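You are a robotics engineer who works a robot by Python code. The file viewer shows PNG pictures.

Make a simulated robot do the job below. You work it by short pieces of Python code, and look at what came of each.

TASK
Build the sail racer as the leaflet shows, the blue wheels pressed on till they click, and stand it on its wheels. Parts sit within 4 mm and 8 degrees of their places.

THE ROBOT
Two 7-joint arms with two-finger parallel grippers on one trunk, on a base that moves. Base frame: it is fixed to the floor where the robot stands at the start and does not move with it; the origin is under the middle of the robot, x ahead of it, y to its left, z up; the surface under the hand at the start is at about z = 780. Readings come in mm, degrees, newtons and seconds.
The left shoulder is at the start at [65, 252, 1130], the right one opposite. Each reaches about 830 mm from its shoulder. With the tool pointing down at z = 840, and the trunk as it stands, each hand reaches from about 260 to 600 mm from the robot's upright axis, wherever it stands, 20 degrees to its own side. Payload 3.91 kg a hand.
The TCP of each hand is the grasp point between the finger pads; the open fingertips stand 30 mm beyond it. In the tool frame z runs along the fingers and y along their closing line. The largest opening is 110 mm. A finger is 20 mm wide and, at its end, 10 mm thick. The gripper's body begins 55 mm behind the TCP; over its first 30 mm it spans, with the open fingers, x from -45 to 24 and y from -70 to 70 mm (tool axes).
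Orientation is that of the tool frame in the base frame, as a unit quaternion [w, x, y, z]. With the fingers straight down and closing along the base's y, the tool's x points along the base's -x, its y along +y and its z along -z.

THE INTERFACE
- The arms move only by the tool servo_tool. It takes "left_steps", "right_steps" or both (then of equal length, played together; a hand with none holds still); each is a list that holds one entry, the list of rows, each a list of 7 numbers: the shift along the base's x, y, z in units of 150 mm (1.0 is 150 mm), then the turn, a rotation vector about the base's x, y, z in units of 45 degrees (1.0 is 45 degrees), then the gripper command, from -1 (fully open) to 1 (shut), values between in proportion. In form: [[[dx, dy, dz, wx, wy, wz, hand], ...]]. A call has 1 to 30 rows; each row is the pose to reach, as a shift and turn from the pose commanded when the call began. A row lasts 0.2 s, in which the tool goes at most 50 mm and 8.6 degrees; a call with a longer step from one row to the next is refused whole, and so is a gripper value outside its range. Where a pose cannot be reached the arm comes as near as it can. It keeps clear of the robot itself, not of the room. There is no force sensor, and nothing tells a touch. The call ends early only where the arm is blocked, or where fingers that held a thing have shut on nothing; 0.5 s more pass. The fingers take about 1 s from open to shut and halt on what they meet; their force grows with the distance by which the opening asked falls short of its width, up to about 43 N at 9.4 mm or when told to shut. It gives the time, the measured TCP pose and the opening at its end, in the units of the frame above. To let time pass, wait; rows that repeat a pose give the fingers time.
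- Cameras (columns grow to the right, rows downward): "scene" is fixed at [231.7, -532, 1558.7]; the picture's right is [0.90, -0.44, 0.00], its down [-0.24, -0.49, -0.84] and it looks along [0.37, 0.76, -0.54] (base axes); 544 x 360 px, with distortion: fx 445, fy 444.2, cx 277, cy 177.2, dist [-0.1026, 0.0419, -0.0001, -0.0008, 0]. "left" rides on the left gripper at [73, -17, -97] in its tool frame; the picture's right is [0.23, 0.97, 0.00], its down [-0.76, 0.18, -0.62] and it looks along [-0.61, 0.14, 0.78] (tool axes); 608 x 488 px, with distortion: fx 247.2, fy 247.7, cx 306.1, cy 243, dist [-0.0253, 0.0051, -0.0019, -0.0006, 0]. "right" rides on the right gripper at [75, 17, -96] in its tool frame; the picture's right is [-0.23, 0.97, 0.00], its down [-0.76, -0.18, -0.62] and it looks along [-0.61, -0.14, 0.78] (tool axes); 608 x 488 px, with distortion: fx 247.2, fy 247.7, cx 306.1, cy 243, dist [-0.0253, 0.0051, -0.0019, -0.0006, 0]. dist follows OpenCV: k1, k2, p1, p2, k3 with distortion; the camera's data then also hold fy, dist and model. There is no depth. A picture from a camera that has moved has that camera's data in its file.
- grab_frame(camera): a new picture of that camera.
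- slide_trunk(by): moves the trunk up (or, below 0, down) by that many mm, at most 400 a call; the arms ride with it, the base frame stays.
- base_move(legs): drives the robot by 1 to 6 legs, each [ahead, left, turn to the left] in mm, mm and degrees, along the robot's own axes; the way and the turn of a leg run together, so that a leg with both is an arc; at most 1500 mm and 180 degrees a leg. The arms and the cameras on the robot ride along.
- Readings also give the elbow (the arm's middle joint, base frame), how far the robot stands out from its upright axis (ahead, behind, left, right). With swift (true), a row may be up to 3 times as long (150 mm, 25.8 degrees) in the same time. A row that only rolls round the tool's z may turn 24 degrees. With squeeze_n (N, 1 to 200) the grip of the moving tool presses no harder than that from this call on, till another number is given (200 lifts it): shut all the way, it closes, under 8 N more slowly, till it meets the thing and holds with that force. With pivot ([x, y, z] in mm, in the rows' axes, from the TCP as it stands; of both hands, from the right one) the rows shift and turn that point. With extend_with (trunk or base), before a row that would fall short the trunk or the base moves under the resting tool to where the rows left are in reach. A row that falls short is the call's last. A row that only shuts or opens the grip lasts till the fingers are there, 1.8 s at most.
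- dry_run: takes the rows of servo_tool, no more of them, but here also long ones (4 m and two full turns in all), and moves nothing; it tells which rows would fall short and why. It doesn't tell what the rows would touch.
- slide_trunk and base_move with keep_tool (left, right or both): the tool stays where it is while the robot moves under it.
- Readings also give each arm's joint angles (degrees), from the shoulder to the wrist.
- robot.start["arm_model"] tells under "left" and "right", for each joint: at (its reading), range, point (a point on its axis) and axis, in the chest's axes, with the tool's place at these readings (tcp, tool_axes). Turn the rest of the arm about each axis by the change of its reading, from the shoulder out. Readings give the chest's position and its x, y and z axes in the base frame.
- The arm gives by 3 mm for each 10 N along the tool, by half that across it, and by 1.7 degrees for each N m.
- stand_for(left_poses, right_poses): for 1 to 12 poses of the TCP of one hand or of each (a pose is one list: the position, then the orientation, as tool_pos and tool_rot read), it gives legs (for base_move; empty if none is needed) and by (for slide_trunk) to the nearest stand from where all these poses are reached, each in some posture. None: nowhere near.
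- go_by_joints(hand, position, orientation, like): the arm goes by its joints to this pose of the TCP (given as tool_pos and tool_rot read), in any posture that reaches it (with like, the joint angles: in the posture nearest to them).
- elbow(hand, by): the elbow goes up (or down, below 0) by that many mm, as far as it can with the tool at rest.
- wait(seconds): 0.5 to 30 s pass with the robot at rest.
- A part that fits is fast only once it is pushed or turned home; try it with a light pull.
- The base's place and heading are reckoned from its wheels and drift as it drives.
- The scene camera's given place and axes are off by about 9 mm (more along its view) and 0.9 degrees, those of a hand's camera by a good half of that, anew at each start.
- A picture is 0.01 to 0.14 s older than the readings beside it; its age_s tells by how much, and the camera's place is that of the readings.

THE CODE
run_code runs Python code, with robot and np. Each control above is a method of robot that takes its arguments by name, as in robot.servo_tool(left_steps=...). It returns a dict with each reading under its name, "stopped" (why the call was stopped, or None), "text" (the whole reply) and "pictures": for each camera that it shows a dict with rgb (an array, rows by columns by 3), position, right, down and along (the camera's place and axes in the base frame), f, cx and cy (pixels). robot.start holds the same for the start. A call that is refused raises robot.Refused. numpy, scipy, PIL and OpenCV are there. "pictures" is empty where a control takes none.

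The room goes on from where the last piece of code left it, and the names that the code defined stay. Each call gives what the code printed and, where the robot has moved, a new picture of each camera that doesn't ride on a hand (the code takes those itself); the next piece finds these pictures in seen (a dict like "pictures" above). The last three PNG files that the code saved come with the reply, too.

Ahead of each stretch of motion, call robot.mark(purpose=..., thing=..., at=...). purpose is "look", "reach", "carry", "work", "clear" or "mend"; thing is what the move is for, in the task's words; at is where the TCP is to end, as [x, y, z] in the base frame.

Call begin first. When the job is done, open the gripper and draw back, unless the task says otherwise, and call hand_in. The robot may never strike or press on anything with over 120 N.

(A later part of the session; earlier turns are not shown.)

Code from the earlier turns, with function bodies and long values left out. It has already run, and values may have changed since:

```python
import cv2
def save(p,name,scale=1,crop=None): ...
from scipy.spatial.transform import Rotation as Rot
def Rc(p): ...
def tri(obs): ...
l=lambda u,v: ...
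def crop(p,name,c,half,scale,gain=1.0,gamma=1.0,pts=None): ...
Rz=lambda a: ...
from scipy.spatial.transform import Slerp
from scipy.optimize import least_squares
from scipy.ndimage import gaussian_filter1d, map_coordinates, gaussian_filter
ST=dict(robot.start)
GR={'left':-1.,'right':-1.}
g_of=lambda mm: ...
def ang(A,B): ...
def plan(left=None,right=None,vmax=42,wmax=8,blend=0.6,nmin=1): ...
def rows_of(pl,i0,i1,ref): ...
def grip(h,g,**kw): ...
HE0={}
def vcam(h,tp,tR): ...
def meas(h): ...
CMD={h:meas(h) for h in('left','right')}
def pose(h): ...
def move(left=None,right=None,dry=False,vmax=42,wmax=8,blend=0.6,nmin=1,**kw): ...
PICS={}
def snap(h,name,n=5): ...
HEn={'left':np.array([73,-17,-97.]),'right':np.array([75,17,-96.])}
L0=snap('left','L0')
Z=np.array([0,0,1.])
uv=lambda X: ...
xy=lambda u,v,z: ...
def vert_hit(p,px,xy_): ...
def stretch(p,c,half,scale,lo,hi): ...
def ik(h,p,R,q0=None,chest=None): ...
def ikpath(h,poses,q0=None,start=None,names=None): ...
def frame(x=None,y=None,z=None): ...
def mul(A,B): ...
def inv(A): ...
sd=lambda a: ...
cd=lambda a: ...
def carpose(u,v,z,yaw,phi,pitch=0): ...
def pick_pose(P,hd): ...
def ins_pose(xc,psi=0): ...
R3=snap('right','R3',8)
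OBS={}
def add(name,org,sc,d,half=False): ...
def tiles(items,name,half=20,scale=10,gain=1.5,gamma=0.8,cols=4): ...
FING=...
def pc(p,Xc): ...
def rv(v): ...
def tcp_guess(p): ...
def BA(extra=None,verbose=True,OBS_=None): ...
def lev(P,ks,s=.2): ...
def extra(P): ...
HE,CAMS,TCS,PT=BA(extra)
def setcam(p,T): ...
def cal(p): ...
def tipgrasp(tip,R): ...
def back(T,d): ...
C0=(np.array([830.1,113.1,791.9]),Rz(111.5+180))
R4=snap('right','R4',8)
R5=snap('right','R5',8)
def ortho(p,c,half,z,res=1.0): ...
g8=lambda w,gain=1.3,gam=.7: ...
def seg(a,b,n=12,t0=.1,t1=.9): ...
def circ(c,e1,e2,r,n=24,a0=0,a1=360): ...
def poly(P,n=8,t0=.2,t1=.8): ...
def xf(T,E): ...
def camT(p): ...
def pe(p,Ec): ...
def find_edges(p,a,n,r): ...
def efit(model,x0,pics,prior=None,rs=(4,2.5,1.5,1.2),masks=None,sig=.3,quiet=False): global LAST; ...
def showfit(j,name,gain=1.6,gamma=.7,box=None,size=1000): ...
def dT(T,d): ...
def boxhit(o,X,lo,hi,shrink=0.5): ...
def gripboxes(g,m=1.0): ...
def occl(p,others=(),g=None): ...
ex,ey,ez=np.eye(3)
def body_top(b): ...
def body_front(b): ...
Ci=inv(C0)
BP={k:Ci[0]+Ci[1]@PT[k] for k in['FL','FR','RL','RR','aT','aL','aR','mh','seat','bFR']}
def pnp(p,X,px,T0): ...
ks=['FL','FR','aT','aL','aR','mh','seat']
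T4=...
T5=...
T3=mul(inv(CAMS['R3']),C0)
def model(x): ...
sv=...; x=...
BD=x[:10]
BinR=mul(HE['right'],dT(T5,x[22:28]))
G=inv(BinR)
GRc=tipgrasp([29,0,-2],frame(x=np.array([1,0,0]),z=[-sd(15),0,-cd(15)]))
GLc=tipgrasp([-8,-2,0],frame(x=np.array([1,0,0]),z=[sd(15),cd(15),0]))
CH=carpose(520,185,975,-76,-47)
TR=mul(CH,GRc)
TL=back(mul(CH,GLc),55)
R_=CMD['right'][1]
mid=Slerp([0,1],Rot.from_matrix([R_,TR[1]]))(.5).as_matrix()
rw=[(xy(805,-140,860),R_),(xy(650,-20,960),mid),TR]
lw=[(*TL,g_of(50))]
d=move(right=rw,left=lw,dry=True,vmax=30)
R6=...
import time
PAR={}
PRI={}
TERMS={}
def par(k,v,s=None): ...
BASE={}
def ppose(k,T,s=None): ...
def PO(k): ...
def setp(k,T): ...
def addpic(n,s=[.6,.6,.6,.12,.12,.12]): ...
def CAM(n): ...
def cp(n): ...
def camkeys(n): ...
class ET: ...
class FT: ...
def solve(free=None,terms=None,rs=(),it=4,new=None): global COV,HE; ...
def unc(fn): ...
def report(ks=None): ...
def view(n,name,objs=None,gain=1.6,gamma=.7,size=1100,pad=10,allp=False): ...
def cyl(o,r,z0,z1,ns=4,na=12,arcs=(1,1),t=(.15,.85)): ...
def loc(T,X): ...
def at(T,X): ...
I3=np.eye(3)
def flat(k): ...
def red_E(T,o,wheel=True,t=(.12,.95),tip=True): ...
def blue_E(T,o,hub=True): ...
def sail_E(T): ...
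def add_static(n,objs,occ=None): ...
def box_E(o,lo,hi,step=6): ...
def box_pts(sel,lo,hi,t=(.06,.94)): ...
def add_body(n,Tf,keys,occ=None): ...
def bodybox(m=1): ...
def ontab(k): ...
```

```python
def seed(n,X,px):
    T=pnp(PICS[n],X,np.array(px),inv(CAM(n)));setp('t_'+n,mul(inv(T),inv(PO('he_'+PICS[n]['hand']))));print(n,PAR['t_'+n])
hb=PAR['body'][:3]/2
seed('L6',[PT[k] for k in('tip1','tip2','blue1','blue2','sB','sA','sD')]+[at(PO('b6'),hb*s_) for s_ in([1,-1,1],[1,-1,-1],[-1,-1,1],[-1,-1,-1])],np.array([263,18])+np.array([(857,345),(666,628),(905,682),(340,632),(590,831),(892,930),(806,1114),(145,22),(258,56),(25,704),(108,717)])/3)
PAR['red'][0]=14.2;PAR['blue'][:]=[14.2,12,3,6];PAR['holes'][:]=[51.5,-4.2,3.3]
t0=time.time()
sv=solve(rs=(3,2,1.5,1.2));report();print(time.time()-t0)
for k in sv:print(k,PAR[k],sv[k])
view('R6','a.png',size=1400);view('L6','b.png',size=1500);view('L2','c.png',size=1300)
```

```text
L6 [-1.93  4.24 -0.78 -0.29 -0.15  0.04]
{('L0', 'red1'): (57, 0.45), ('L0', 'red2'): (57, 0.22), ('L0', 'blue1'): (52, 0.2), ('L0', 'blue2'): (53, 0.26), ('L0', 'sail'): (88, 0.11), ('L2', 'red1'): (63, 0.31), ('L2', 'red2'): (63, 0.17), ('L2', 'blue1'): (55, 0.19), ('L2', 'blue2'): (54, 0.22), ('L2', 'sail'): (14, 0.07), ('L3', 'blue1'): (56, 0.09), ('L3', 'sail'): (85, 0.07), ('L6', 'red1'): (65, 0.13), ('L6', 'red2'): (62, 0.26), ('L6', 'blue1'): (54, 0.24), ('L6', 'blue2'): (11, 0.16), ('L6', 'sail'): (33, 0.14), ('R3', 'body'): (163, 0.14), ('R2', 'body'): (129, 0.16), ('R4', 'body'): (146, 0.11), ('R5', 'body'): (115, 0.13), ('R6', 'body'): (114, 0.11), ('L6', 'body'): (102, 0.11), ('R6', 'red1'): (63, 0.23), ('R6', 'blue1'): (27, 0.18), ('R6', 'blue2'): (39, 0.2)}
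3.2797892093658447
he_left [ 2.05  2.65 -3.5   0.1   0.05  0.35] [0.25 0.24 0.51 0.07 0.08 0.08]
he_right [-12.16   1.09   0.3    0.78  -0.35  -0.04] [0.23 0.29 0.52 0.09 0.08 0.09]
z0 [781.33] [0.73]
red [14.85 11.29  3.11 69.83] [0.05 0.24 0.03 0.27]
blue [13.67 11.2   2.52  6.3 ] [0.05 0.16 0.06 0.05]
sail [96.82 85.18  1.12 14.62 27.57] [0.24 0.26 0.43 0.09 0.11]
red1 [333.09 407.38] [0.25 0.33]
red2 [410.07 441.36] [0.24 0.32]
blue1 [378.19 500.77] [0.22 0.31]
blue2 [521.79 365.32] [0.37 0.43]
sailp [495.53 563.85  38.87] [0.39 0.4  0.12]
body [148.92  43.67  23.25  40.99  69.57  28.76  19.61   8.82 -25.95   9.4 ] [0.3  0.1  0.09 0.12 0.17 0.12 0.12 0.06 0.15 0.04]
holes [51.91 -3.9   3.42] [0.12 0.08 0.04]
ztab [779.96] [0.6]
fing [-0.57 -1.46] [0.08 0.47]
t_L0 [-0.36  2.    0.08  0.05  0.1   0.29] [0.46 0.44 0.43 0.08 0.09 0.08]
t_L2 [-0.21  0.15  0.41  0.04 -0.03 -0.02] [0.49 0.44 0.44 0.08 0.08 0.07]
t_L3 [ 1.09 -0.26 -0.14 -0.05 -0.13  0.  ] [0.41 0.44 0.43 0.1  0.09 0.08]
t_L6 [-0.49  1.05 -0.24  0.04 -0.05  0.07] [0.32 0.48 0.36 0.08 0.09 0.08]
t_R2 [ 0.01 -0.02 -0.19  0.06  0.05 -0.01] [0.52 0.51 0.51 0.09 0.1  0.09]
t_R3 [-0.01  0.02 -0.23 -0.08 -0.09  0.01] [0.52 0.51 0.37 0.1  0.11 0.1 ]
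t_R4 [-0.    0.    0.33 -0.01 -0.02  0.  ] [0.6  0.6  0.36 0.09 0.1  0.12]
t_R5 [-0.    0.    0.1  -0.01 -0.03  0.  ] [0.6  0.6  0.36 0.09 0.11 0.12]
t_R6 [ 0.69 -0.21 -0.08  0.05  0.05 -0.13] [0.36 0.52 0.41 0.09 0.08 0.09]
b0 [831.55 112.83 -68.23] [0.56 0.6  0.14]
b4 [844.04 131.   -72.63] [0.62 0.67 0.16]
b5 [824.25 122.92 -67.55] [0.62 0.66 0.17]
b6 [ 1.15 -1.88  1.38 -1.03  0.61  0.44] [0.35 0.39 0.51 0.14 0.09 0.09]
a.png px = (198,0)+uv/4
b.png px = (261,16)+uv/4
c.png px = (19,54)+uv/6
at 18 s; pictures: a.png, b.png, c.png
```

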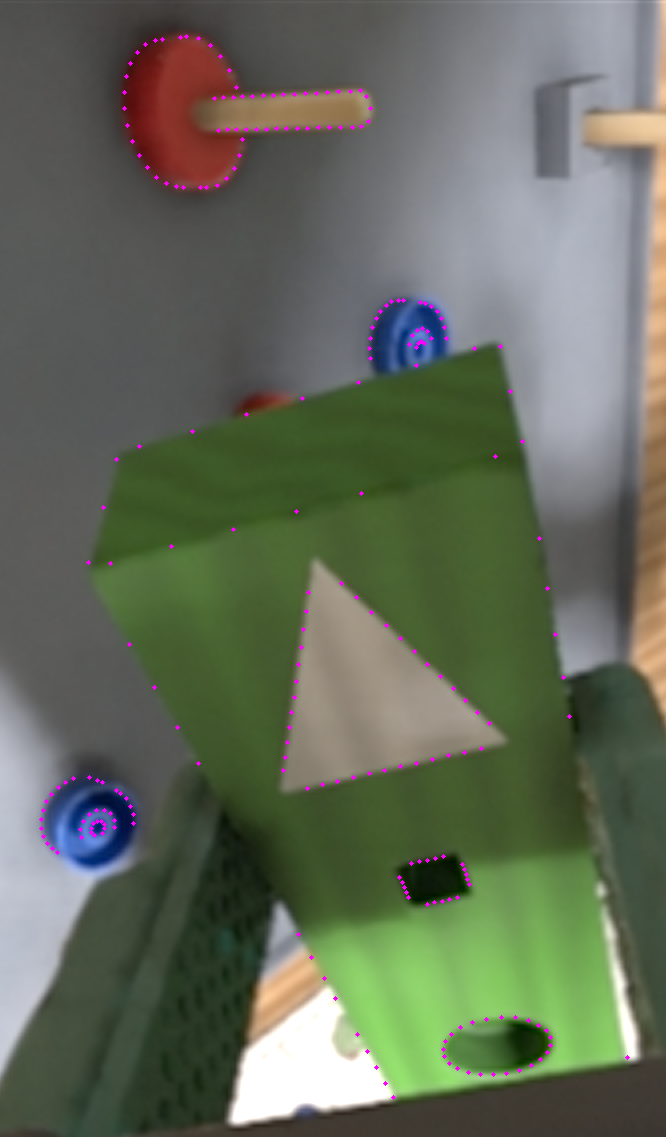

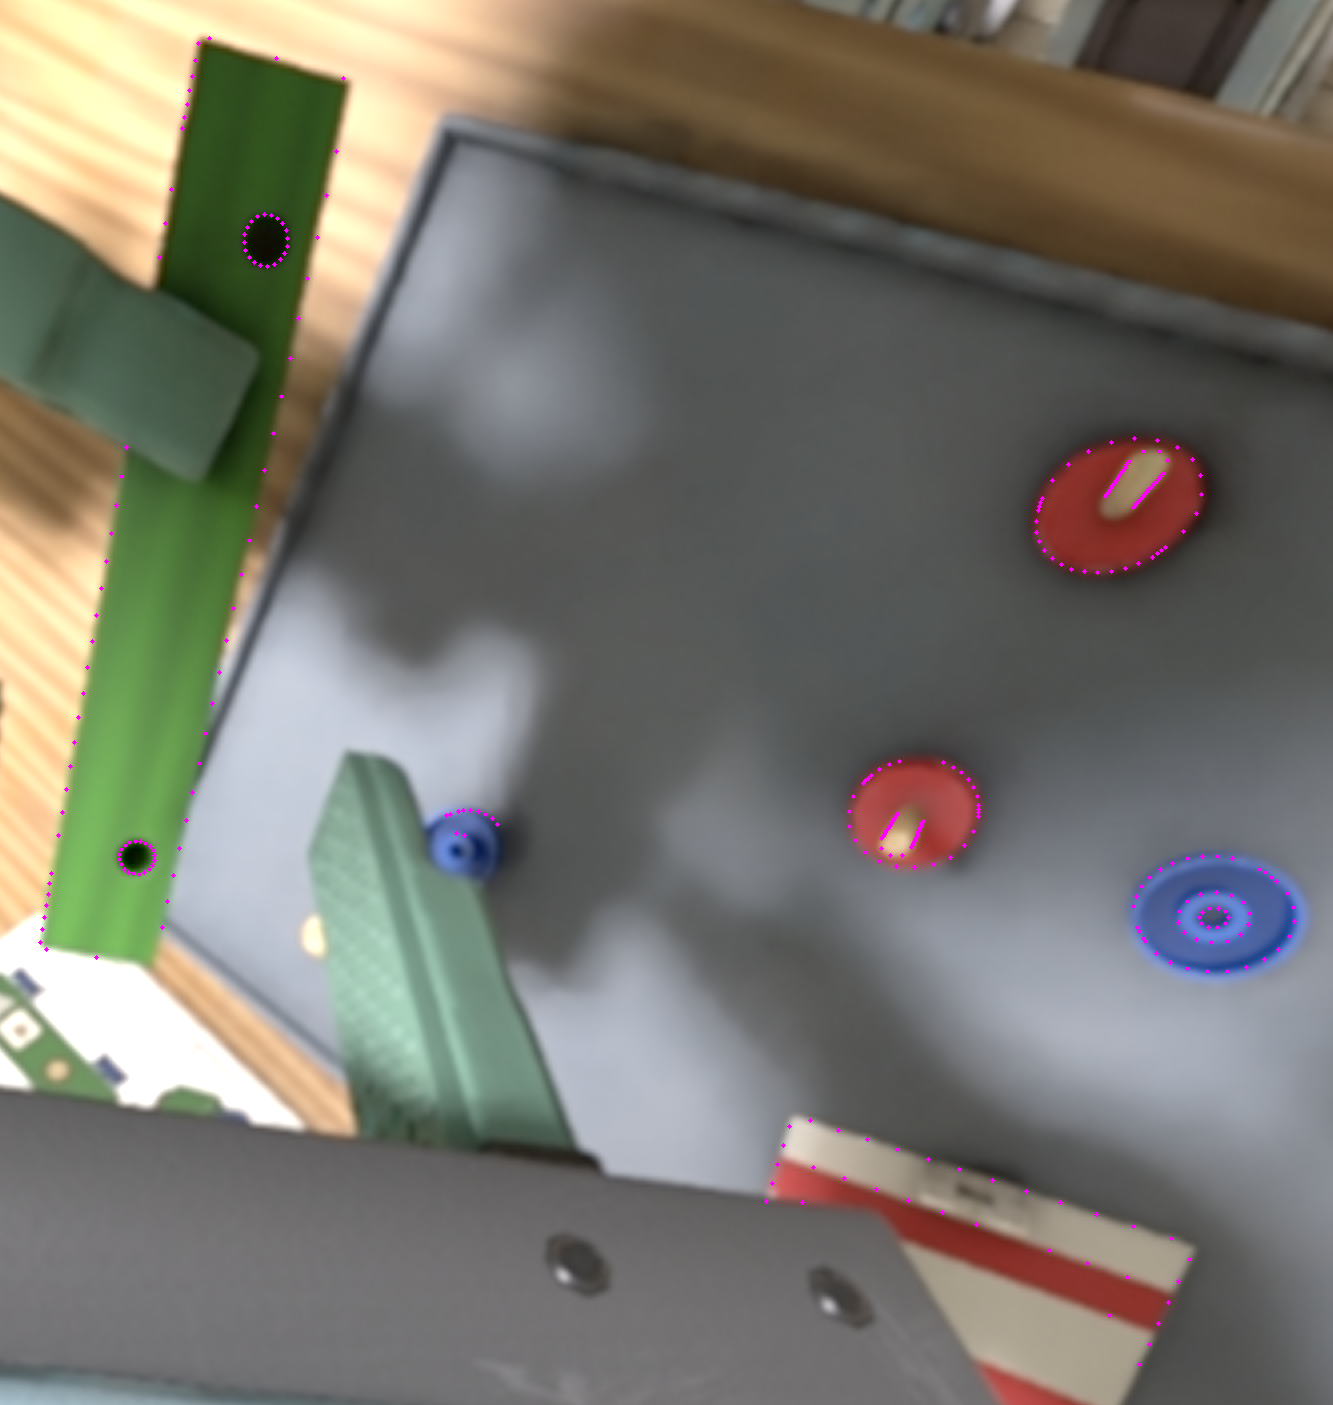

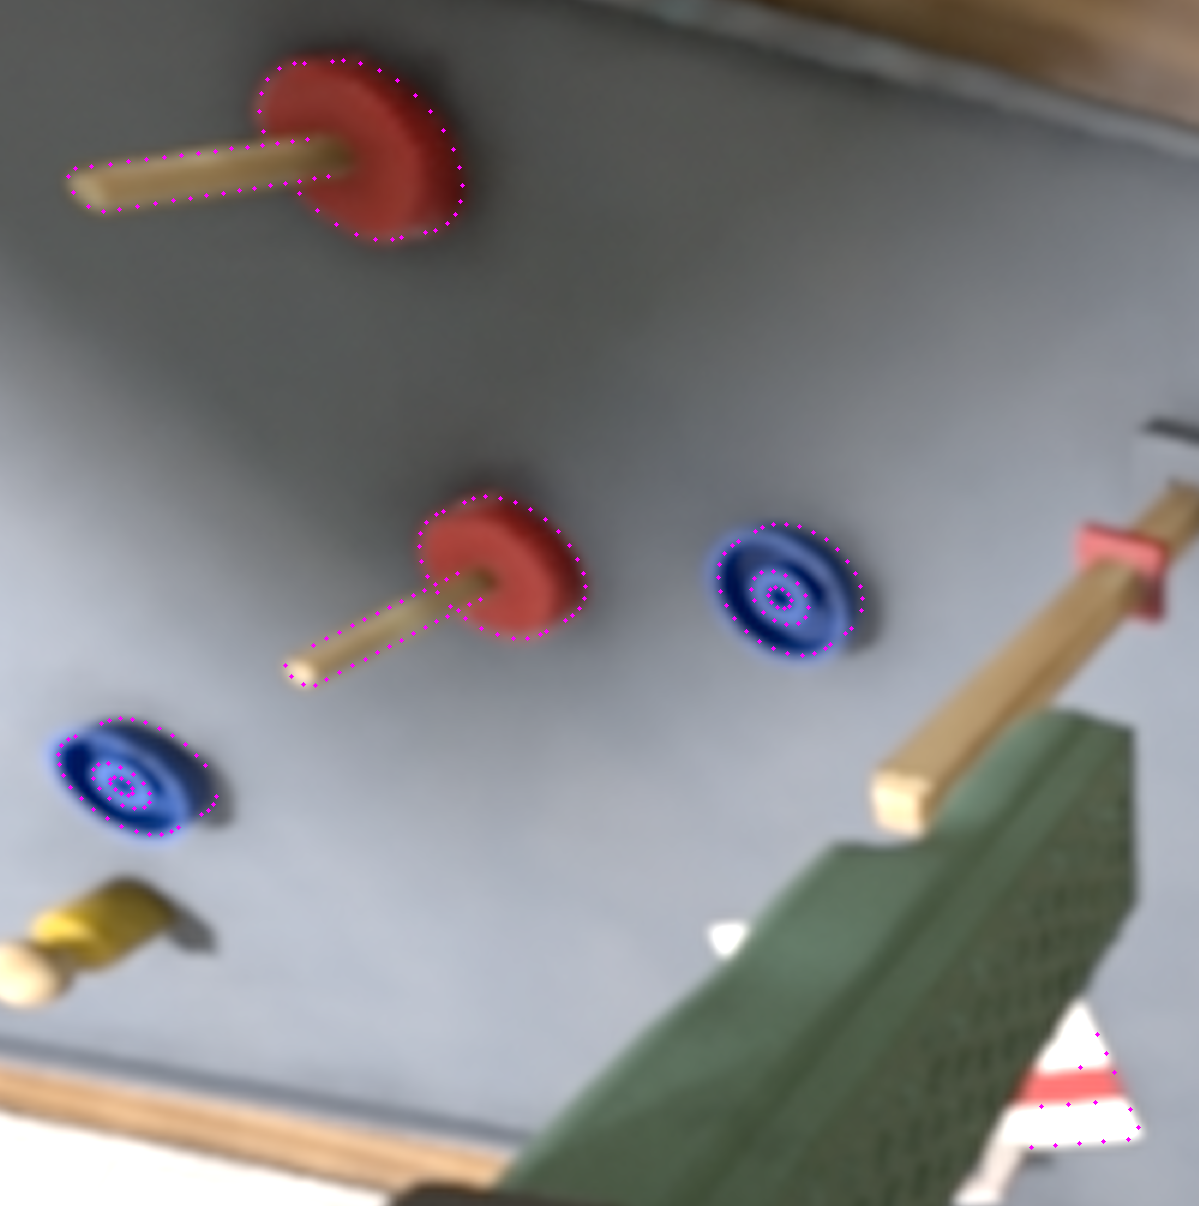

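```python
def cmd_for(n,T):
    h=PICS[n]['hand'];c=PICS[n]['cmd'][h];a=PO('t_'+n)
    return T[0]+c[0]-a[0],c[1]@a[1].T@T[1]
GLc=tipgrasp([-4,-1,0],frame(x=np.array([1,0,0]),z=[sd(15),cd(15),0]))
T=cmd_for('L6',mul(PO('b6'),GLc));print(loc(CMD['left'],T[0]),ang(T[1],CMD['left'][1]))
d=move(left=[back(T,30),T],dry=True,vmax=14)
if 'every row' in d['text']:
    robot.mark(purpose='reach',thing='green body',at=T[0].tolist())
    r=move(left=[back(T,30),T],vmax=14)
    R7=snap('right','R7',8);save(R7,'r.png',2)
    L7=snap('left','L7',12);save(L7,'l.png',2)
```

```text
[ 4.99 -2.43 58.53] 0.6475476394684146
dry 6 every row is in reach
left rows 6 cmd [450.97 338.54 997.76] meas-cmd [ 0.43 -0.34 -0.16] [ 0.05  0.07 -0.07]
left [451.4, 338.2, 997.6] [-0.02, -0.191, 0.904, -0.382] gap 49.6 q [-34.0, 132.1, 55.4, 119.8, 142.6, -39.6, 42.3] elb [201.3, 652.6, 1231.2]
R7 camtcp-cmd [0.64 0.52 0.9 ] [ 10. -34.  -7.] fk-cmd [1.85 0.66 0.47]
L7 camtcp-cmd [ 0.35  1.07 -1.3 ] [ 8. 24.  3.] fk-cmd [ 0.61  0.03 -0.09]
at 20 s; pictures: scene, r.png, l.png
```

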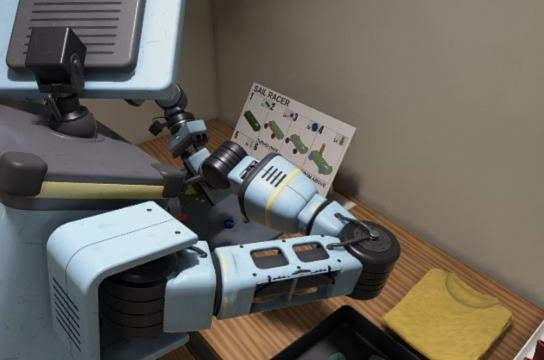

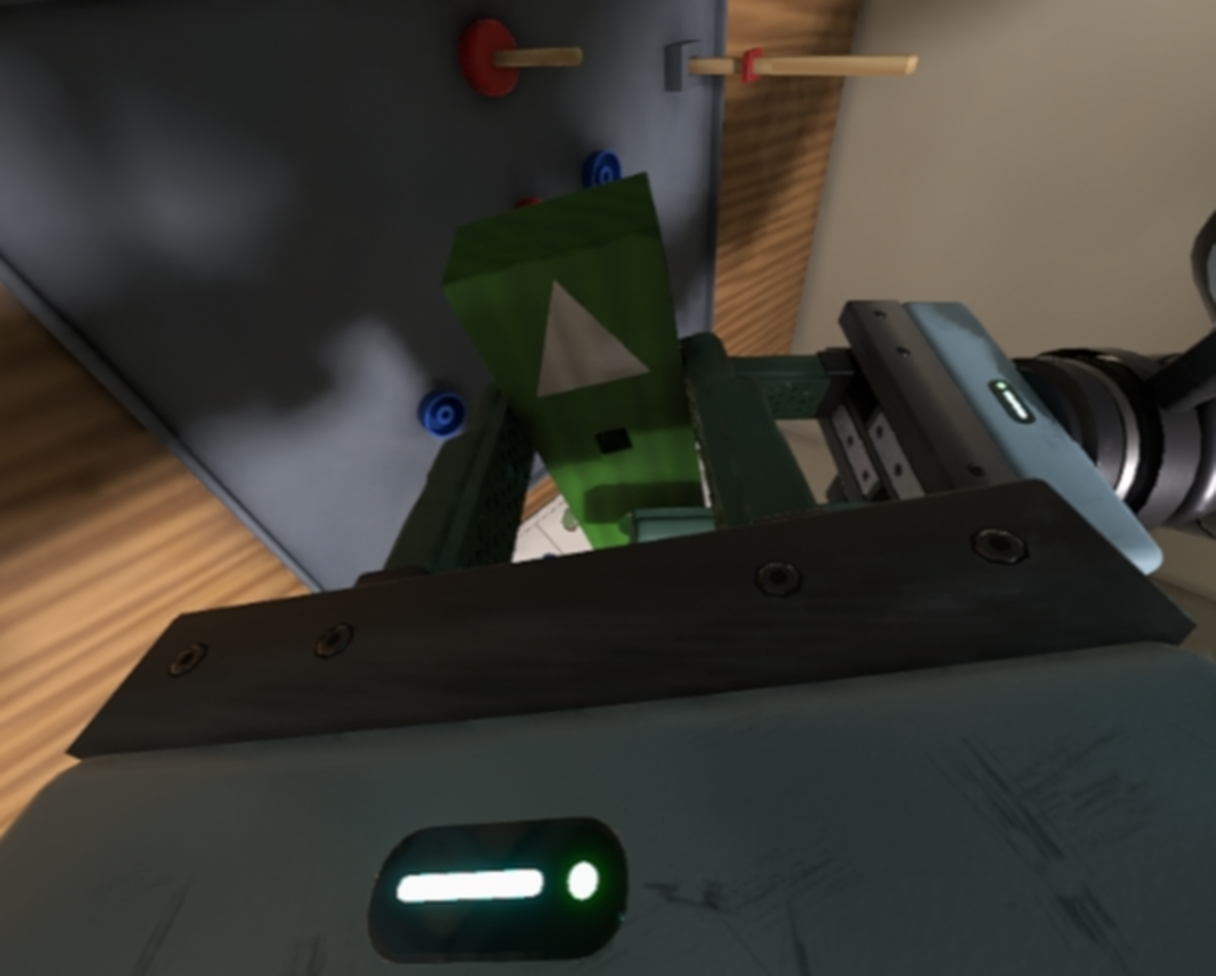

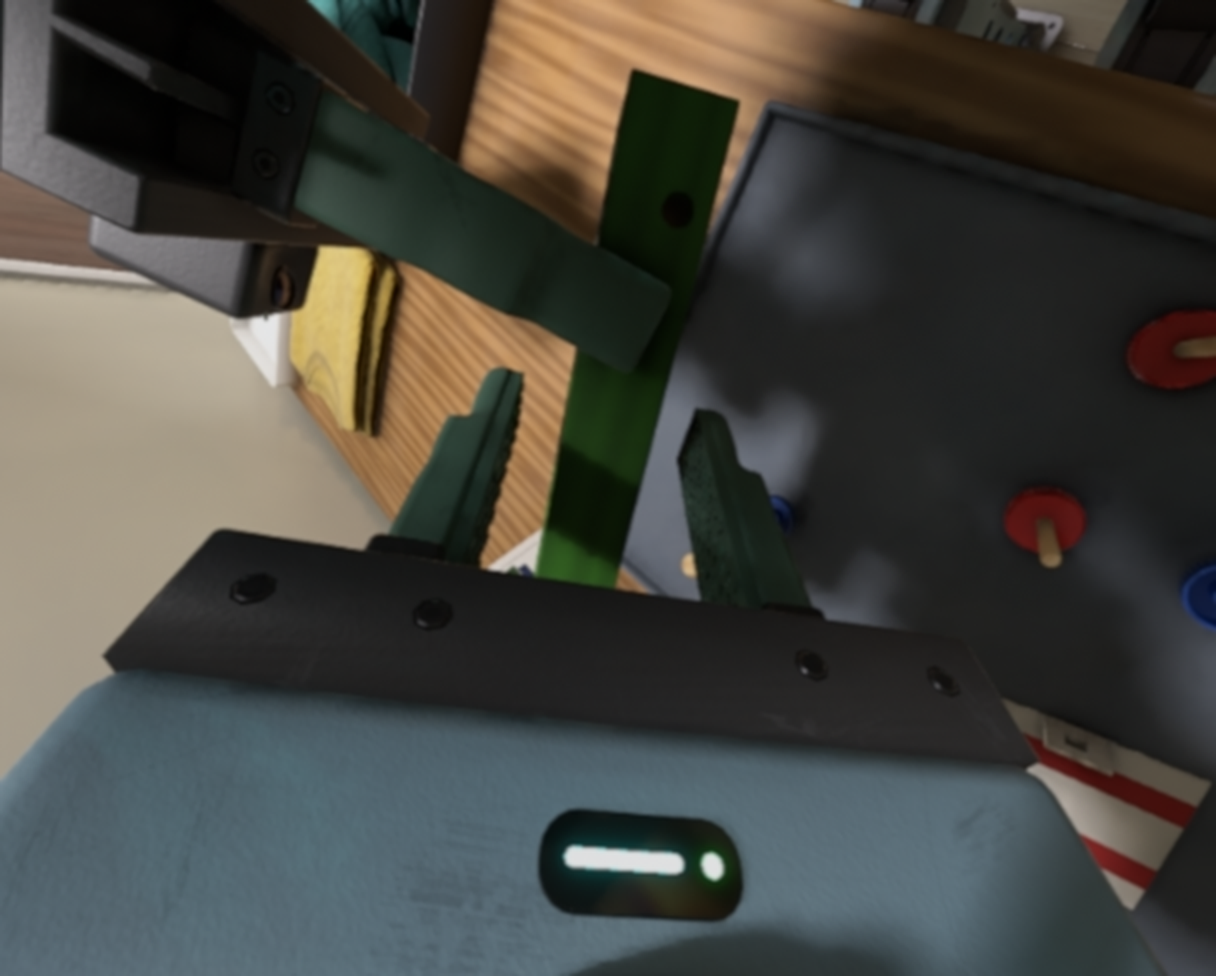

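```python
def find_edges(p,a,n,r,col=None):
    if 'sp' not in p:
        from scipy.ndimage import spline_filter
        p['sp']=[spline_filter(p['f32'][...,c].astype(float),3) for c in range(3)]
    s_=np.arange(-r-2,r+2.01,.2);t=np.stack([n[:,1],-n[:,0]],1)
    Q=a[:,None,None]+s_[None,:,None,None]*n[:,None,None]+np.array([-.7,0,.7])[None,None,:,None]*t[:,None,None]
    I=np.stack([map_coordinates(p['sp'][c],[Q[...,1],Q[...,0]],order=3,prefilter=False,mode='nearest').mean(2) for c in range(3)],-1)
    if col is not None:
        c=np.broadcast_to(np.array(col,float),(len(a),3));use=np.abs(c).sum(1)>0;J=(I*c[:,None]).sum(2)
        I[use]=0;I[use,:,0]=J[use]
    G=np.linalg.norm(gaussian_filter1d(I,2.5,axis=1,order=1),axis=2)*5
    Gm=np.where((G>=np.roll(G,1,1))&(G>=np.roll(G,-1,1))&(np.abs(s_)<=r)[None],G*np.exp(-.5*(s_/r)**2),0)
    k=np.clip(Gm.argmax(1),1,len(s_)-2);i=np.arange(len(a));g0,g1,g2=G[i,k-1],G[i,k],G[i,k+1]
    off=s_[k]+.2*np.clip(.5*(g0-g2)/(g0-2*g1+g2-1e-9),-1,1)
    H_,W_=p['f32'].shape[:2];ok=(Gm.max(1)>0)&(a[:,0]>2)&(a[:,1]>2)&(a[:,0]<W_-3)&(a[:,1]<H_-3)
    return a+off[:,None]*n,np.clip((g1-1.5)/5,0,1)*ok
def _measure(s,r):
    p=PICS[s.n];E=s.E();a,s.nn=pe(p,E);s.m,w=find_edges(p,a,s.nn,r,getattr(s,'col',None));ci=inv(CAM(s.n))
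    s.w=w*occl(p,[(mul(ci,T),B) for T,B in (s.occ() if s.occ else [])])(E,a)*(E[:,2]>20)
    if s.fm:s.w=s.w*s.fm(a)
    D=np.linalg.norm(a[:,None]-a[None],axis=2);s.w=s.w/np.sqrt(np.exp(-.5*(D/1.0)**2).sum(1))
ET.measure=_measure
def blue_E(T,o):
    rw,tw,rh,rb,ri=PAR['blue'];o=loc(T,o)
    return xf(T,np.vstack([cyl(o,rw,0.2,tw,2,14),circ([0,0,tw],ex,ey,rh,10),circ([0,0,tw],ex,ey,rb,16),circ([0,0,tw],ex,ey,ri,24)]))
par('blue',[14.8,11.3,2.8,6.3,13.0])
CRED=np.vstack([np.tile([1,0,-1.],(33,1)),np.tile([1,-1,0.],(32,1))]);CBLUE=np.vstack([np.tile([-1,0,1.],(32,1)),np.zeros((50,3))])
def add_static(n,objs,occ=None):
    ks=[]
    for k in objs:
        o=CAM(n)[0]
        if k[:3]=='red':t=ET(n,lambda k=k,o=o:red_E(flat(k),o),[k,'z0','red'],occ);t.col=CRED
        elif k[:4]=='blue':t=ET(n,lambda k=k,o=o:blue_E(flat(k),o),[k,'z0','blue'],occ);t.col=CBLUE
        elif k=='sail':t=ET(n,lambda:sail_E(flat('sailp')),['sailp','z0','sail'],occ)
        TERMS[(n,k)]=t;ks.append((n,k))
    return ks
for k in list(TERMS):
    if isinstance(TERMS[k],ET) and k[1]!='body': add_static(k[0],[k[1]],TERMS[k].occ)
def newpic(n,like=None):
    addpic(n)
    if like:PAR['t_'+n][:]=PAR['t_'+like]
newpic('L7','L6');newpic('R7','R6')
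ppose('b7',mul(PO('t_R7'),mul(inv(PO('t_R6')),PO('b6'))))
def same(a,b,sp=.05,sr=.03):
    return np.r_[(a[0]-b[0])/sp,np.degrees(cv2.Rodrigues(a[1]@b[1].T)[0].ravel())/sr]
def same(a,b,sp=.05,sr=.03):
    D=a[1]@b[1].T;return np.r_[(a[0]-b[0])/sp,np.degrees([D[2,1]-D[1,2],D[0,2]-D[2,0],D[1,0]-D[0,1]])/2/sr]
TERMS[('tie','67')]=FT(lambda:same(mul(inv(PO('t_R6')),PO('b6')),mul(inv(PO('t_R7')),PO('b7'))),['t_R6','t_R7','b6','b7'])
ks=add_body('L7',lambda:PO('b7'),['b7'],lambda:[(PO('t_R7'),gripboxes(43.4))])+add_static('L7',['red1','red2','blue1','sail'])+add_static('R7',['red1','blue1','blue2'],lambda:[(PO('b7'),bodybox())])
solve(['t_L7','t_R7','b7'],rs=(5,3,2),new=ks)
sv=solve(rs=(2,1.5,1.2));report()
for k in sv:print(k,PAR[k],sv[k])
G=mul(inv(PO('b7')),PO('t_L7'));print('left tip in car',at(G,[0,0,30]),ang(G[1],GLc[1]))
if abs(at(G,[0,0,30])[2])<1.5:
    robot.mark(purpose='reach',thing='green body',at=CMD['left'][0].tolist())
    grip('left',1)
    robot.mark(purpose='clear',thing='green body',at=CMD['right'][0].tolist())
    grip('right',g_of(62))
    L8=snap('left','L8',12);R8=snap('right','R8',8);save(L8,'l.png',1.5)
```

```text
{('L0', 'red1'): (62, 0.25), ('L0', 'red2'): (56, 0.26), ('L0', 'blue1'): (66, 0.21), ('L0', 'blue2'): (68, 0.3), ('L0', 'sail'): (88, 0.12), ('L2', 'red1'): (59, 0.15), ('L2', 'red2'): (63, 0.23), ('L2', 'blue1'): (67, 0.28), ('L2', 'blue2'): (65, 0.31), ('L2', 'sail'): (14, 0.05), ('L3', 'blue1'): (64, 0.09), ('L3', 'sail'): (85, 0.07), ('L6', 'red1'): (34, 0.15), ('L6', 'red2'): (46, 0.29), ('L6', 'blue1'): (74, 0.23), ('L6', 'blue2'): (13, 0.36), ('L6', 'sail'): (35, 0.12), ('R3', 'body'): (164, 0.14), ('R2', 'body'): (125, 0.16), ('R4', 'body'): (152, 0.12), ('R5', 'body'): (117, 0.12), ('R6', 'body'): (114, 0.1), ('L6', 'body'): (102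, 0.11), ('R6', 'red1'): (60, 0.13), ('R6', 'blue1'): (31, 0.28), ('R6', 'blue2'): (40, 0.29), ('L7', 'body'): (74, 0.13), ('L7', 'red1'): (24, 0.2), ('L7', 'red2'): (60, 0.15), ('L7', 'blue1'): (13, 0.17), ('L7', 'sail'): (11, 0.11), ('R7', 'red1'): (59, 0.09), ('R7', 'blue1'): (33, 0.25), ('R7', 'blue2'): (38, 0.33)}
he_left [ 2.06  2.8  -3.58  0.15  0.07  0.36] [0.23 0.23 0.43 0.07 0.08 0.07]
he_right [-12.31   1.09   0.19   0.78  -0.27  -0.06] [0.22 0.27 0.45 0.08 0.08 0.08]
z0 [781.78] [0.63]
red [14.84 11.13  3.17 69.52] [0.04 0.23 0.03 0.26]
blue [15.63 12.05  2.62  6.27 13.42] [0.05 0.21 0.07 0.05 0.04]
sail [96.71 84.98  1.05 14.59 27.54] [0.24 0.25 0.44 0.09 0.11]
red1 [332.63 406.84] [0.3  0.31]
red2 [409.57 440.89] [0.33 0.31]
blue1 [377.75 500.25] [0.33 0.35]
blue2 [520.95 364.75] [0.46 0.37]
sailp [495.   563.2   38.83] [0.5  0.45 0.11]
body [148.46  43.57  23.23  40.86  69.35  28.69  19.57   8.8  -25.82   9.37] [0.3  0.1  0.08 0.12 0.17 0.12 0.12 0.07 0.15 0.04]
holes [51.78 -4.03  3.53] [0.11 0.06 0.03]
ztab [780.33] [0.53]
fing [-0.56 -1.46] [0.08 0.41]
t_L0 [-0.85  2.36  0.05  0.    0.06  0.16] [0.48 0.46 0.41 0.08 0.09 0.08]
t_L2 [-0.34  0.12  0.24 -0.01 -0.03 -0.07] [0.49 0.48 0.43 0.08 0.08 0.07]
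t_L3 [ 0.72 -0.52 -0.29 -0.07 -0.08 -0.04] [0.44 0.44 0.43 0.1  0.1  0.07]
t_L6 [-0.53  0.51 -0.06  0.08  0.04  0.06] [0.33 0.41 0.32 0.08 0.08 0.07]
t_R2 [ 0.11  0.09 -0.18  0.07  0.04 -0.03] [0.52 0.51 0.51 0.09 0.1  0.09]
t_R3 [-0.11 -0.09 -0.39 -0.08 -0.07  0.03] [0.52 0.51 0.37 0.1  0.1  0.1 ]
t_R4 [-0.    0.    0.4   0.02 -0.02  0.  ] [0.6  0.6  0.36 0.09 0.1  0.12]
t_R5 [-0.    0.    0.16  0.01 -0.02  0.  ] [0.6  0.6  0.36 0.09 0.11 0.12]
t_R6 [ 0.57 -0.23  0.2   0.02  0.04 -0.04] [0.33 0.41 0.36 0.08 0.07 0.08]
b0 [831.44 112.38 -68.18] [0.56 0.6  0.14]
b4 [844.05 130.66 -72.62] [0.62 0.66 0.16]
b5 [824.3  122.58 -67.52] [0.61 0.66 0.16]
b6 [ 0.76 -2.17  1.92 -0.98  0.6   0.55] [0.36 0.32 0.42 0.13 0.08 0.09]
t_L7 [-0.59  0.42 -0.09 -0.01  0.03  0.07] [0.32 0.4  0.33 0.07 0.08 0.07]
t_R7 [ 0.33 -0.13 -0.03  0.02  0.05 -0.03] [0.33 0.41 0.35 0.08 0.07 0.08]
b7 [-0.64 -0.2   0.3   0.04  0.01  0.13] [0.36 0.32 0.42 0.13 0.09 0.09]
left tip in car [-3.05  0.62 -0.36] 0.6650271662432164
left [451.3, 338.2, 997.5] [-0.018, -0.19, 0.903, -0.384] gap 23.5 q [-34.2, 131.9, 55.4, 120.0, 142.5, -39.2, 42.0] elb [199.2, 653.3, 1230.1]
right [430.6, 283.5, 993.3] [0.013, -0.181, 0.891, 0.416] gap 61.3 q [104.6, 29.2, -79.9, 129.5, 65.7, -53.8, 100.5] elb [573.8, -140.8, 1069.2]
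L8 camtcp-cmd [ 0.48  0.52 -0.92] [-15. -12.  12.] fk-cmd [ 0.43  0.01 -0.31]
R8 camtcp-cmd [0.73 0.89 1.46] [28. 19.  8.] fk-cmd [1.29 0.91 0.05]
at 21 s; pictures: scene, l.png
```

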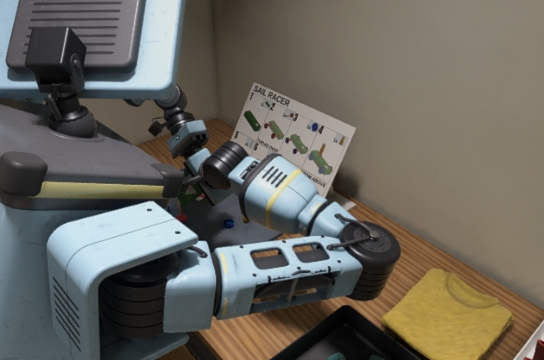

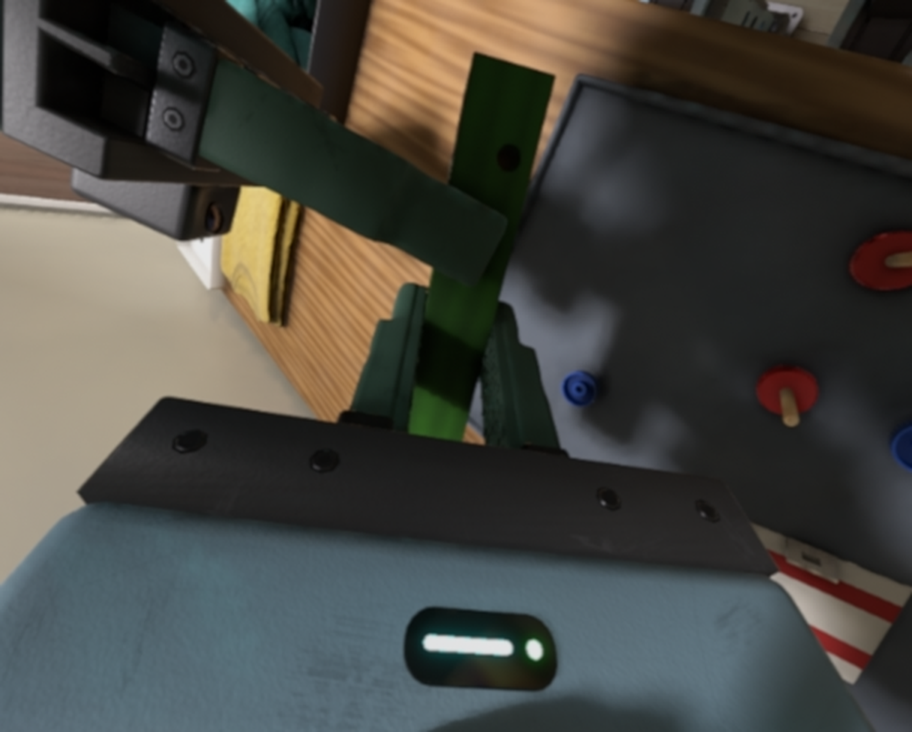

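```python
newpic('L8','L7');newpic('R8','R7')
ppose('bL',mul(inv(PO('t_L7')),PO('b7')))
def bodyL(n): return mul(PO('t_'+n),PO('bL'))
ks=add_body('L8',lambda:bodyL('L8'),['bL'],lambda:[(PO('t_R8'),gripboxes(61.3))])+add_body('R8',lambda:bodyL('L8'),['bL','t_L8'],lambda:[(PO('t_L8'),gripboxes(23.5))])+add_static('L8',['red1','red2','blue1','blue2','sail'])+add_static('R8',['red1','blue1','blue2'],lambda:[(bodyL('L8'),bodybox())])
solve(['t_L8','t_R8','bL'],rs=(5,3,2,1.2),new=ks);report(ks);print(PAR['bL'],PO('bL'))
def hand_pts(T,g):
    B=[([-45,-70,-110],[24,70,-55]),([-40,-40,-230],[40,40,-110]),([40,-35,-135],[95,35,-82]),([-10,g/2,-55],[10,g/2+16,30]),([-10,-g/2-16,-55],[10,-g/2,30])]
    return boxes_pts(T,B)
def boxes_pts(T,B,step=10):
    P=[]
    for lo,hi in B:
        g=[np.linspace(a,b,int((b-a)/step)+2) for a,b in zip(lo,hi)];Q=np.stack(np.meshgrid(*g),-1).reshape(-1,3)
        P.append(Q[((Q==np.array(lo))|(Q==np.array(hi))).any(1)])
    return np.vstack(P)@T[1].T+T[0]
from scipy.spatial import cKDTree
def post(c,r,z0,z1): return boxes_pts((np.array([c[0],c[1],0]),I3),[([-r,-r,z0],[r,r,z1])],5)
OBST={'mast':post([303.5,575],7,782,946),'driver':post([570,362],9,782,831),'red1':post(PAR['red1'],3,782,852),'red2':post(PAR['red2'],3,782,852),
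 'leaf':np.array([xy(748+t*150,v,781+t*275) for t in np.linspace(0,1,30) for v in np.linspace(45,475,40)]),'sail':boxes_pts(flat('sailp'),[([-43,-48,0],[43,48,1]),([-43,-14,0],[-39,14,28]),([39,-14,0],[43,14,28])])}
def clear(left=None,right=None,held={},skip=(),**kw):
    pl,n=plan(left,right,**kw);out={}
    for i in range(n):
        P={}
        for h in('left','right'):
            T=(pl[h][0][i],pl[h][1][i]) if h in pl else CMD[h];g=(1-(pl[h][2][i] if h in pl else GR[h]))*55
            if h in held:g=ST[h+'_finger_gap']
            P[h]=hand_pts(T,g)
            if h in held:P[h]=np.vstack([P[h],boxes_pts(mul(T,held[h][0]),held[h][1])])
        def rec(k,d):
            if k not in out or d<out[k][0]:out[k]=(round(float(d)),i)
        tr={h:cKDTree(P[h]) for h in P}
        d=tr['left'].query(P['right'])[0].min();out.setdefault('hands',[]).append(round(float(d)))
        for h in pl:
            rec(h+'-z',P[h][:,2].min()-782)
            for k,Q in OBST.items():
                if k not in skip:rec(h+'-'+k,tr[h].query(Q)[0].min())
    print({k:v for k,v in out.items() if k=='hands' or v[0]<60})
E_=np.r_[PAR['red2']-PAR['red1'],0];E_/=np.linalg.norm(E_);N_=np.cross(Z,E_)
Rcar=np.array([-E_,-Z,-N_]).T;print(np.linalg.det(Rcar))
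mid=np.r_[PAR['red1'],0]+51.8*E_
TL=cmd_for('L8',mul((mid+30*N_+950*Z,Rcar),inv(PO('bL'))))
Rg=frame(x=-Z,z=sd(50)*N_-cd(50)*Z)
TRg=(np.r_[PAR['red2'],835]-23*Rg[:,2],Rg)
rw=[(*back(CMD['right'],45),g_of(62)),(*back(TRg,45),g_of(40))];lw=[(CMD['left'][0]+12*N_,None),TL]
clear(left=lw,right=rw,held={'left':(PO('bL'),bodybox(0))},vmax=25,wmax=7)
d=move(left=lw,right=rw,dry=True,vmax=25,wmax=7)
```

```text
{('L8', 'body'): (57, 0.12), ('R8', 'body'): (113, 0.1), ('L8', 'red1'): (26, 0.21), ('L8', 'red2'): (59, 0.21), ('L8', 'blue1'): (10, 0.17), ('L8', 'blue2'): (63, 0.2), ('L8', 'sail'): (11, 0.14), ('R8', 'red1'): (61, 0.11), ('R8', 'blue1'): (26, 0.19), ('R8', 'blue2'): (5, 0.3)}
[-0.02  0.51  0.02 -0.31  0.4  -0.37] (array([ 3.1 ,  0.17, 30.23]), array([[ 0.97, -0.26, -0.  ],
       [-0.  ,  0.  , -1.  ],
       [ 0.26,  0.97,  0.  ]]))
0.9999999999999997
{'hands': [7, 18, 34, 31, 25, 20, 18, 16, 15, 15, 23, 33, 46, 59, 66, 67], 'right-red1': (52, 15), 'right-red2': (30, 15)}
dry 16 every row is in reach
at 21 s; pictures: scene
```

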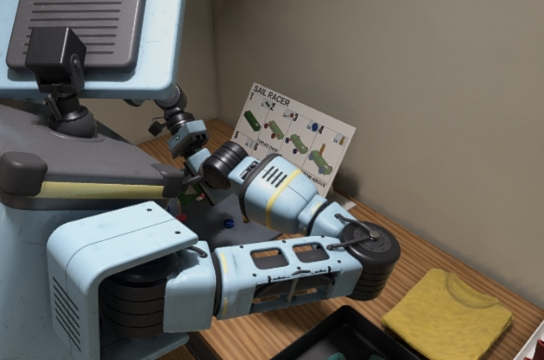

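```python
Rm=Slerp([0,1],Rot.from_matrix([CMD['right'][1],Rg]))(.5).as_matrix()
pm=(back(CMD['right'],45)[0]+back(TRg,45)[0])/2-30*N_-8*Z
rw=[(*back(CMD['right'],50),g_of(62)),(pm,Rm,g_of(45)),(*back(TRg,45),g_of(40))];lw=[(CMD['left'][0]+20*CMD['right'][1][:,2],None),TL]
clear(left=lw,right=rw,held={'left':(PO('bL'),bodybox(0))},vmax=25,wmax=7)
robot.mark(purpose='reach',thing='axle with red wheel',at=back(TRg,45)[0].tolist())
r=move(left=lw,right=rw,vmax=25,wmax=7)
R9=snap('right','R9',8);save(R9,'r.png',2)
L9=snap('left','L9',12);save(L9,'l.png',2)
```

```text
{'hands': [9, 24, 44, 45, 39, 35, 34, 36, 40, 40, 41, 46, 53, 62, 67, 67], 'right-red1': (52, 15), 'right-red2': (30, 15)}
left rows 16 cmd [377.91 458.91 979.96] meas-cmd [ 1.59 -0.21 -1.56] [-0.2  -0.31  0.25]
right rows 16 cmd [430.65 393.26 878.71] meas-cmd [ 1.35 -0.46  1.19] [ 0.22  0.3  -0.08]
left [379.5, 458.7, 978.4] [-0.128, -0.206, 0.97, -0.03] gap 23.5 q [-18.9, 136.6, 41.3, 120.2, 125.3, -70.8, 56.5] elb [186.1, 628.1, 1291.9]
right [432.0, 392.8, 879.9] [-0.231, 0.758, -0.495, -0.357] gap 41.6 q [104.8, 11.4, -98.3, 98.7, 82.8, -31.4, -8.4] elb [561.8, -33.6, 1052.7]
R9 camtcp-cmd [-0.63 -0.12  1.02] [20. 11. -2.] fk-cmd [ 0.39 -0.27  1.13]
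L9 camtcp-cmd [ 0.33  0.94 -1.88] [-26. -11.  41.] fk-cmd [ 1.3  -0.08 -1.28]
at 25 s; pictures: scene, r.png, l.png
```

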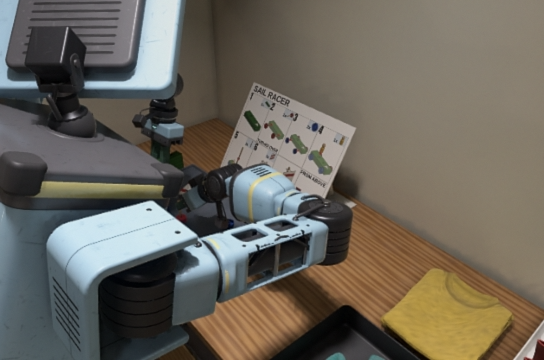

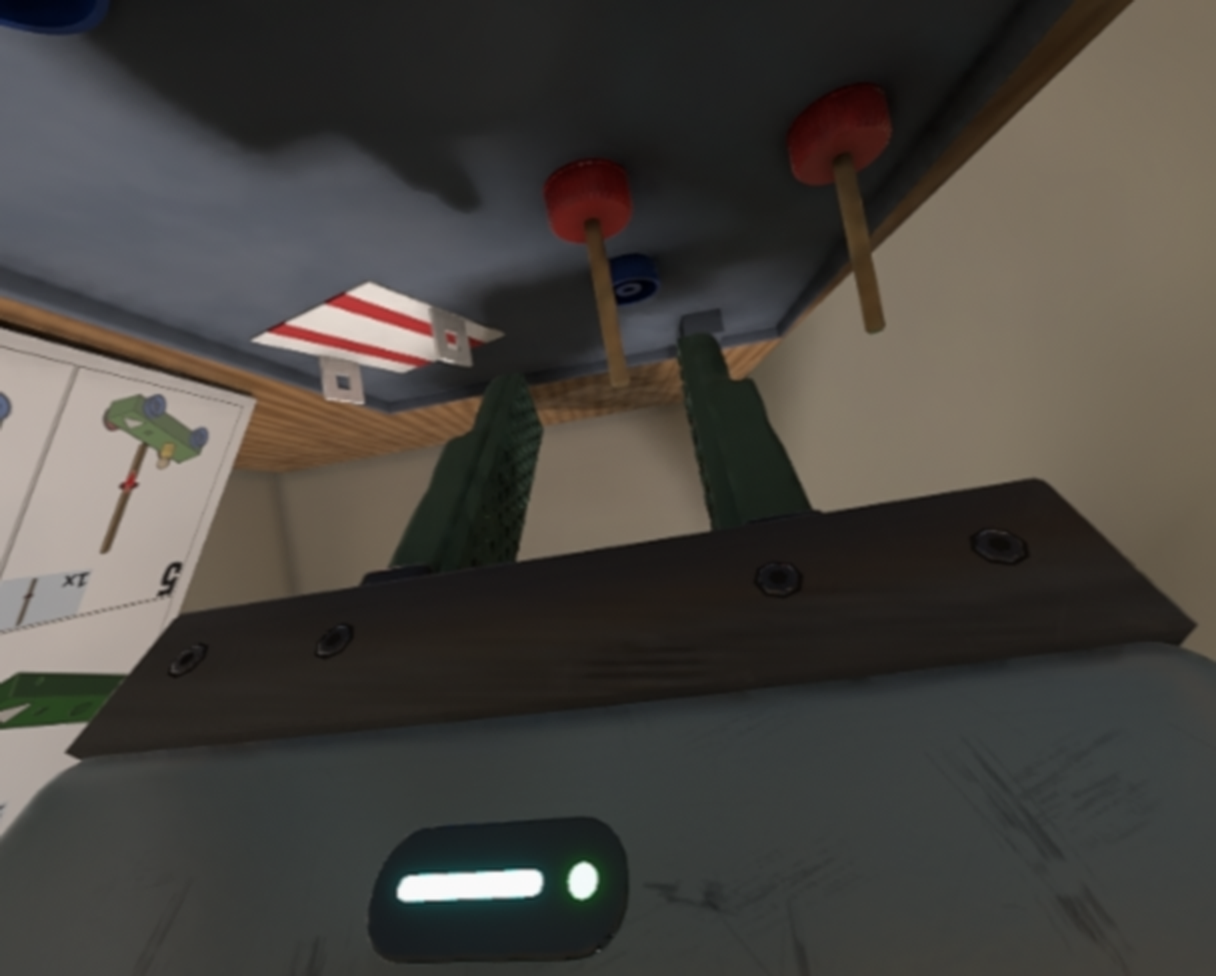

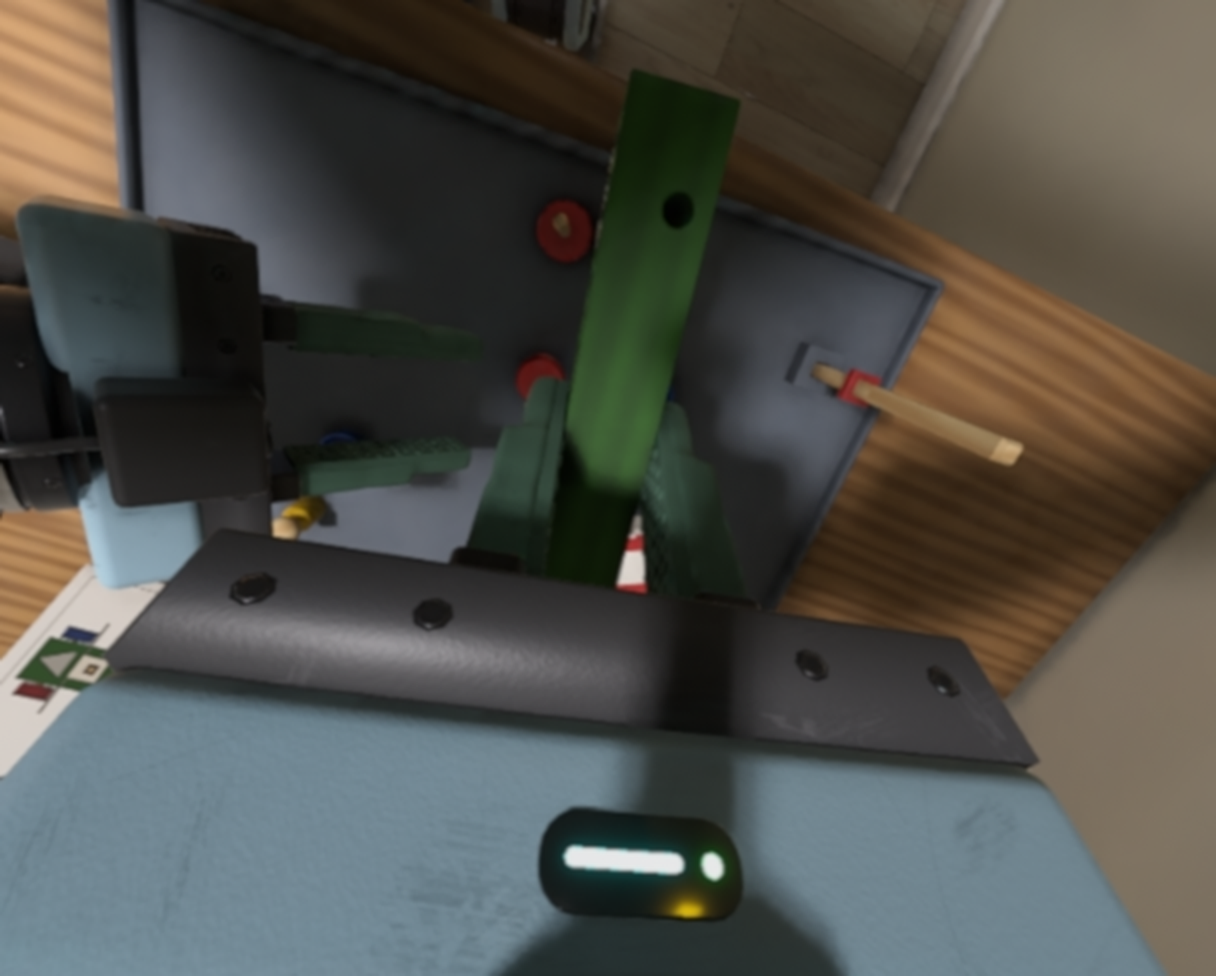

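```python
newpic('L9');newpic('R9')
ks=add_static('R9',['red1','red2','blue1','sail'])+add_static('L9',['red1','red2'],lambda:[(bodyL('L9'),bodybox())])+add_body('L9',lambda:bodyL('L9'),['bL'])
solve(['t_L9','t_R9'],rs=(5,3,2,1.2),new=ks);report(ks);print(PAR['t_L9'],PAR['t_R9'])
print('top',tri([(cp('L9'),l(1007,451)),(cp('L3'),l(772,391)),(cp('R6'),l(912,62)),(cp('L2'),OBS[('L2','mtop')])]))
print('collar',tri([(cp('L9'),l(863,390)),(cp('L3'),l(730,308)),(cp('R6'),l(755,64))]))
print('holder',tri([(cp('L9'),l(818,370)),(cp('L3'),l(715,283)),(cp('R6'),l(692,65))]))
print('tab',tri([(cp('R9'),l(452,340)),(cp('L7'),l(1077,743)),(cp('L3'),np.array([143,25])+np.array([795,490])/9)]),tri([(cp('R9'),l(343,382)),(cp('L3'),np.array([143,25])+np.array([312,833])/9)]))
crop(L9,'a.png',(452,203),(65,38),10,1.5);crop(R9,'b.png',(190,172),(68,36),10,1.4);crop(R6,'c.png',(395,32),(70,22),10,1.5)
```

```text
{('R9', 'red1'): (51, 0.19), ('R9', 'red2'): (60, 0.28), ('R9', 'blue1'): (53, 0.44), ('R9', 'sail'): (82, 0.12), ('L9', 'red1'): (33, 0.06), ('L9', 'red2'): (19, 0.37), ('L9', 'body'): (61, 0.27)}
[ 0.02 -0.24 -0.2  -0.02 -0.02 -0.1 ] [ 1.4  -1.61 -1.92 -0.16  0.07  0.01]
top (array([303.21, 575.2 , 945.25]), [array([0.2, 0.2]), array([ 0.1, -0.2]), array([0. , 0.5]), array([ 0.1, -0.6])])
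collar (array([303.02, 575.41, 847.18]), [array([-0.5, -0.8]), array([-0.6,  0.5]), array([ 0.4, -0.2])])
holder (array([303.17, 575.18, 796.48]), [array([0.7, 0.2]), array([-0.3, -0.6]), array([-0.1, -0.3])])
tab (array([462.1 , 537.2 , 796.47]), [array([ 0.3, -0.2]), array([-0. ,  0.2]), array([-0.2, -0.1])]) (array([526.57, 588.67, 796.91]), [array([ 0., -0.]), array([-0., -0.])])
a.png px = (387,165)+uv/10
b.png px = (122,136)+uv/10
c.png px = (325,10)+uv/10
at 25 s; pictures: a.png, b.png, c.png
```

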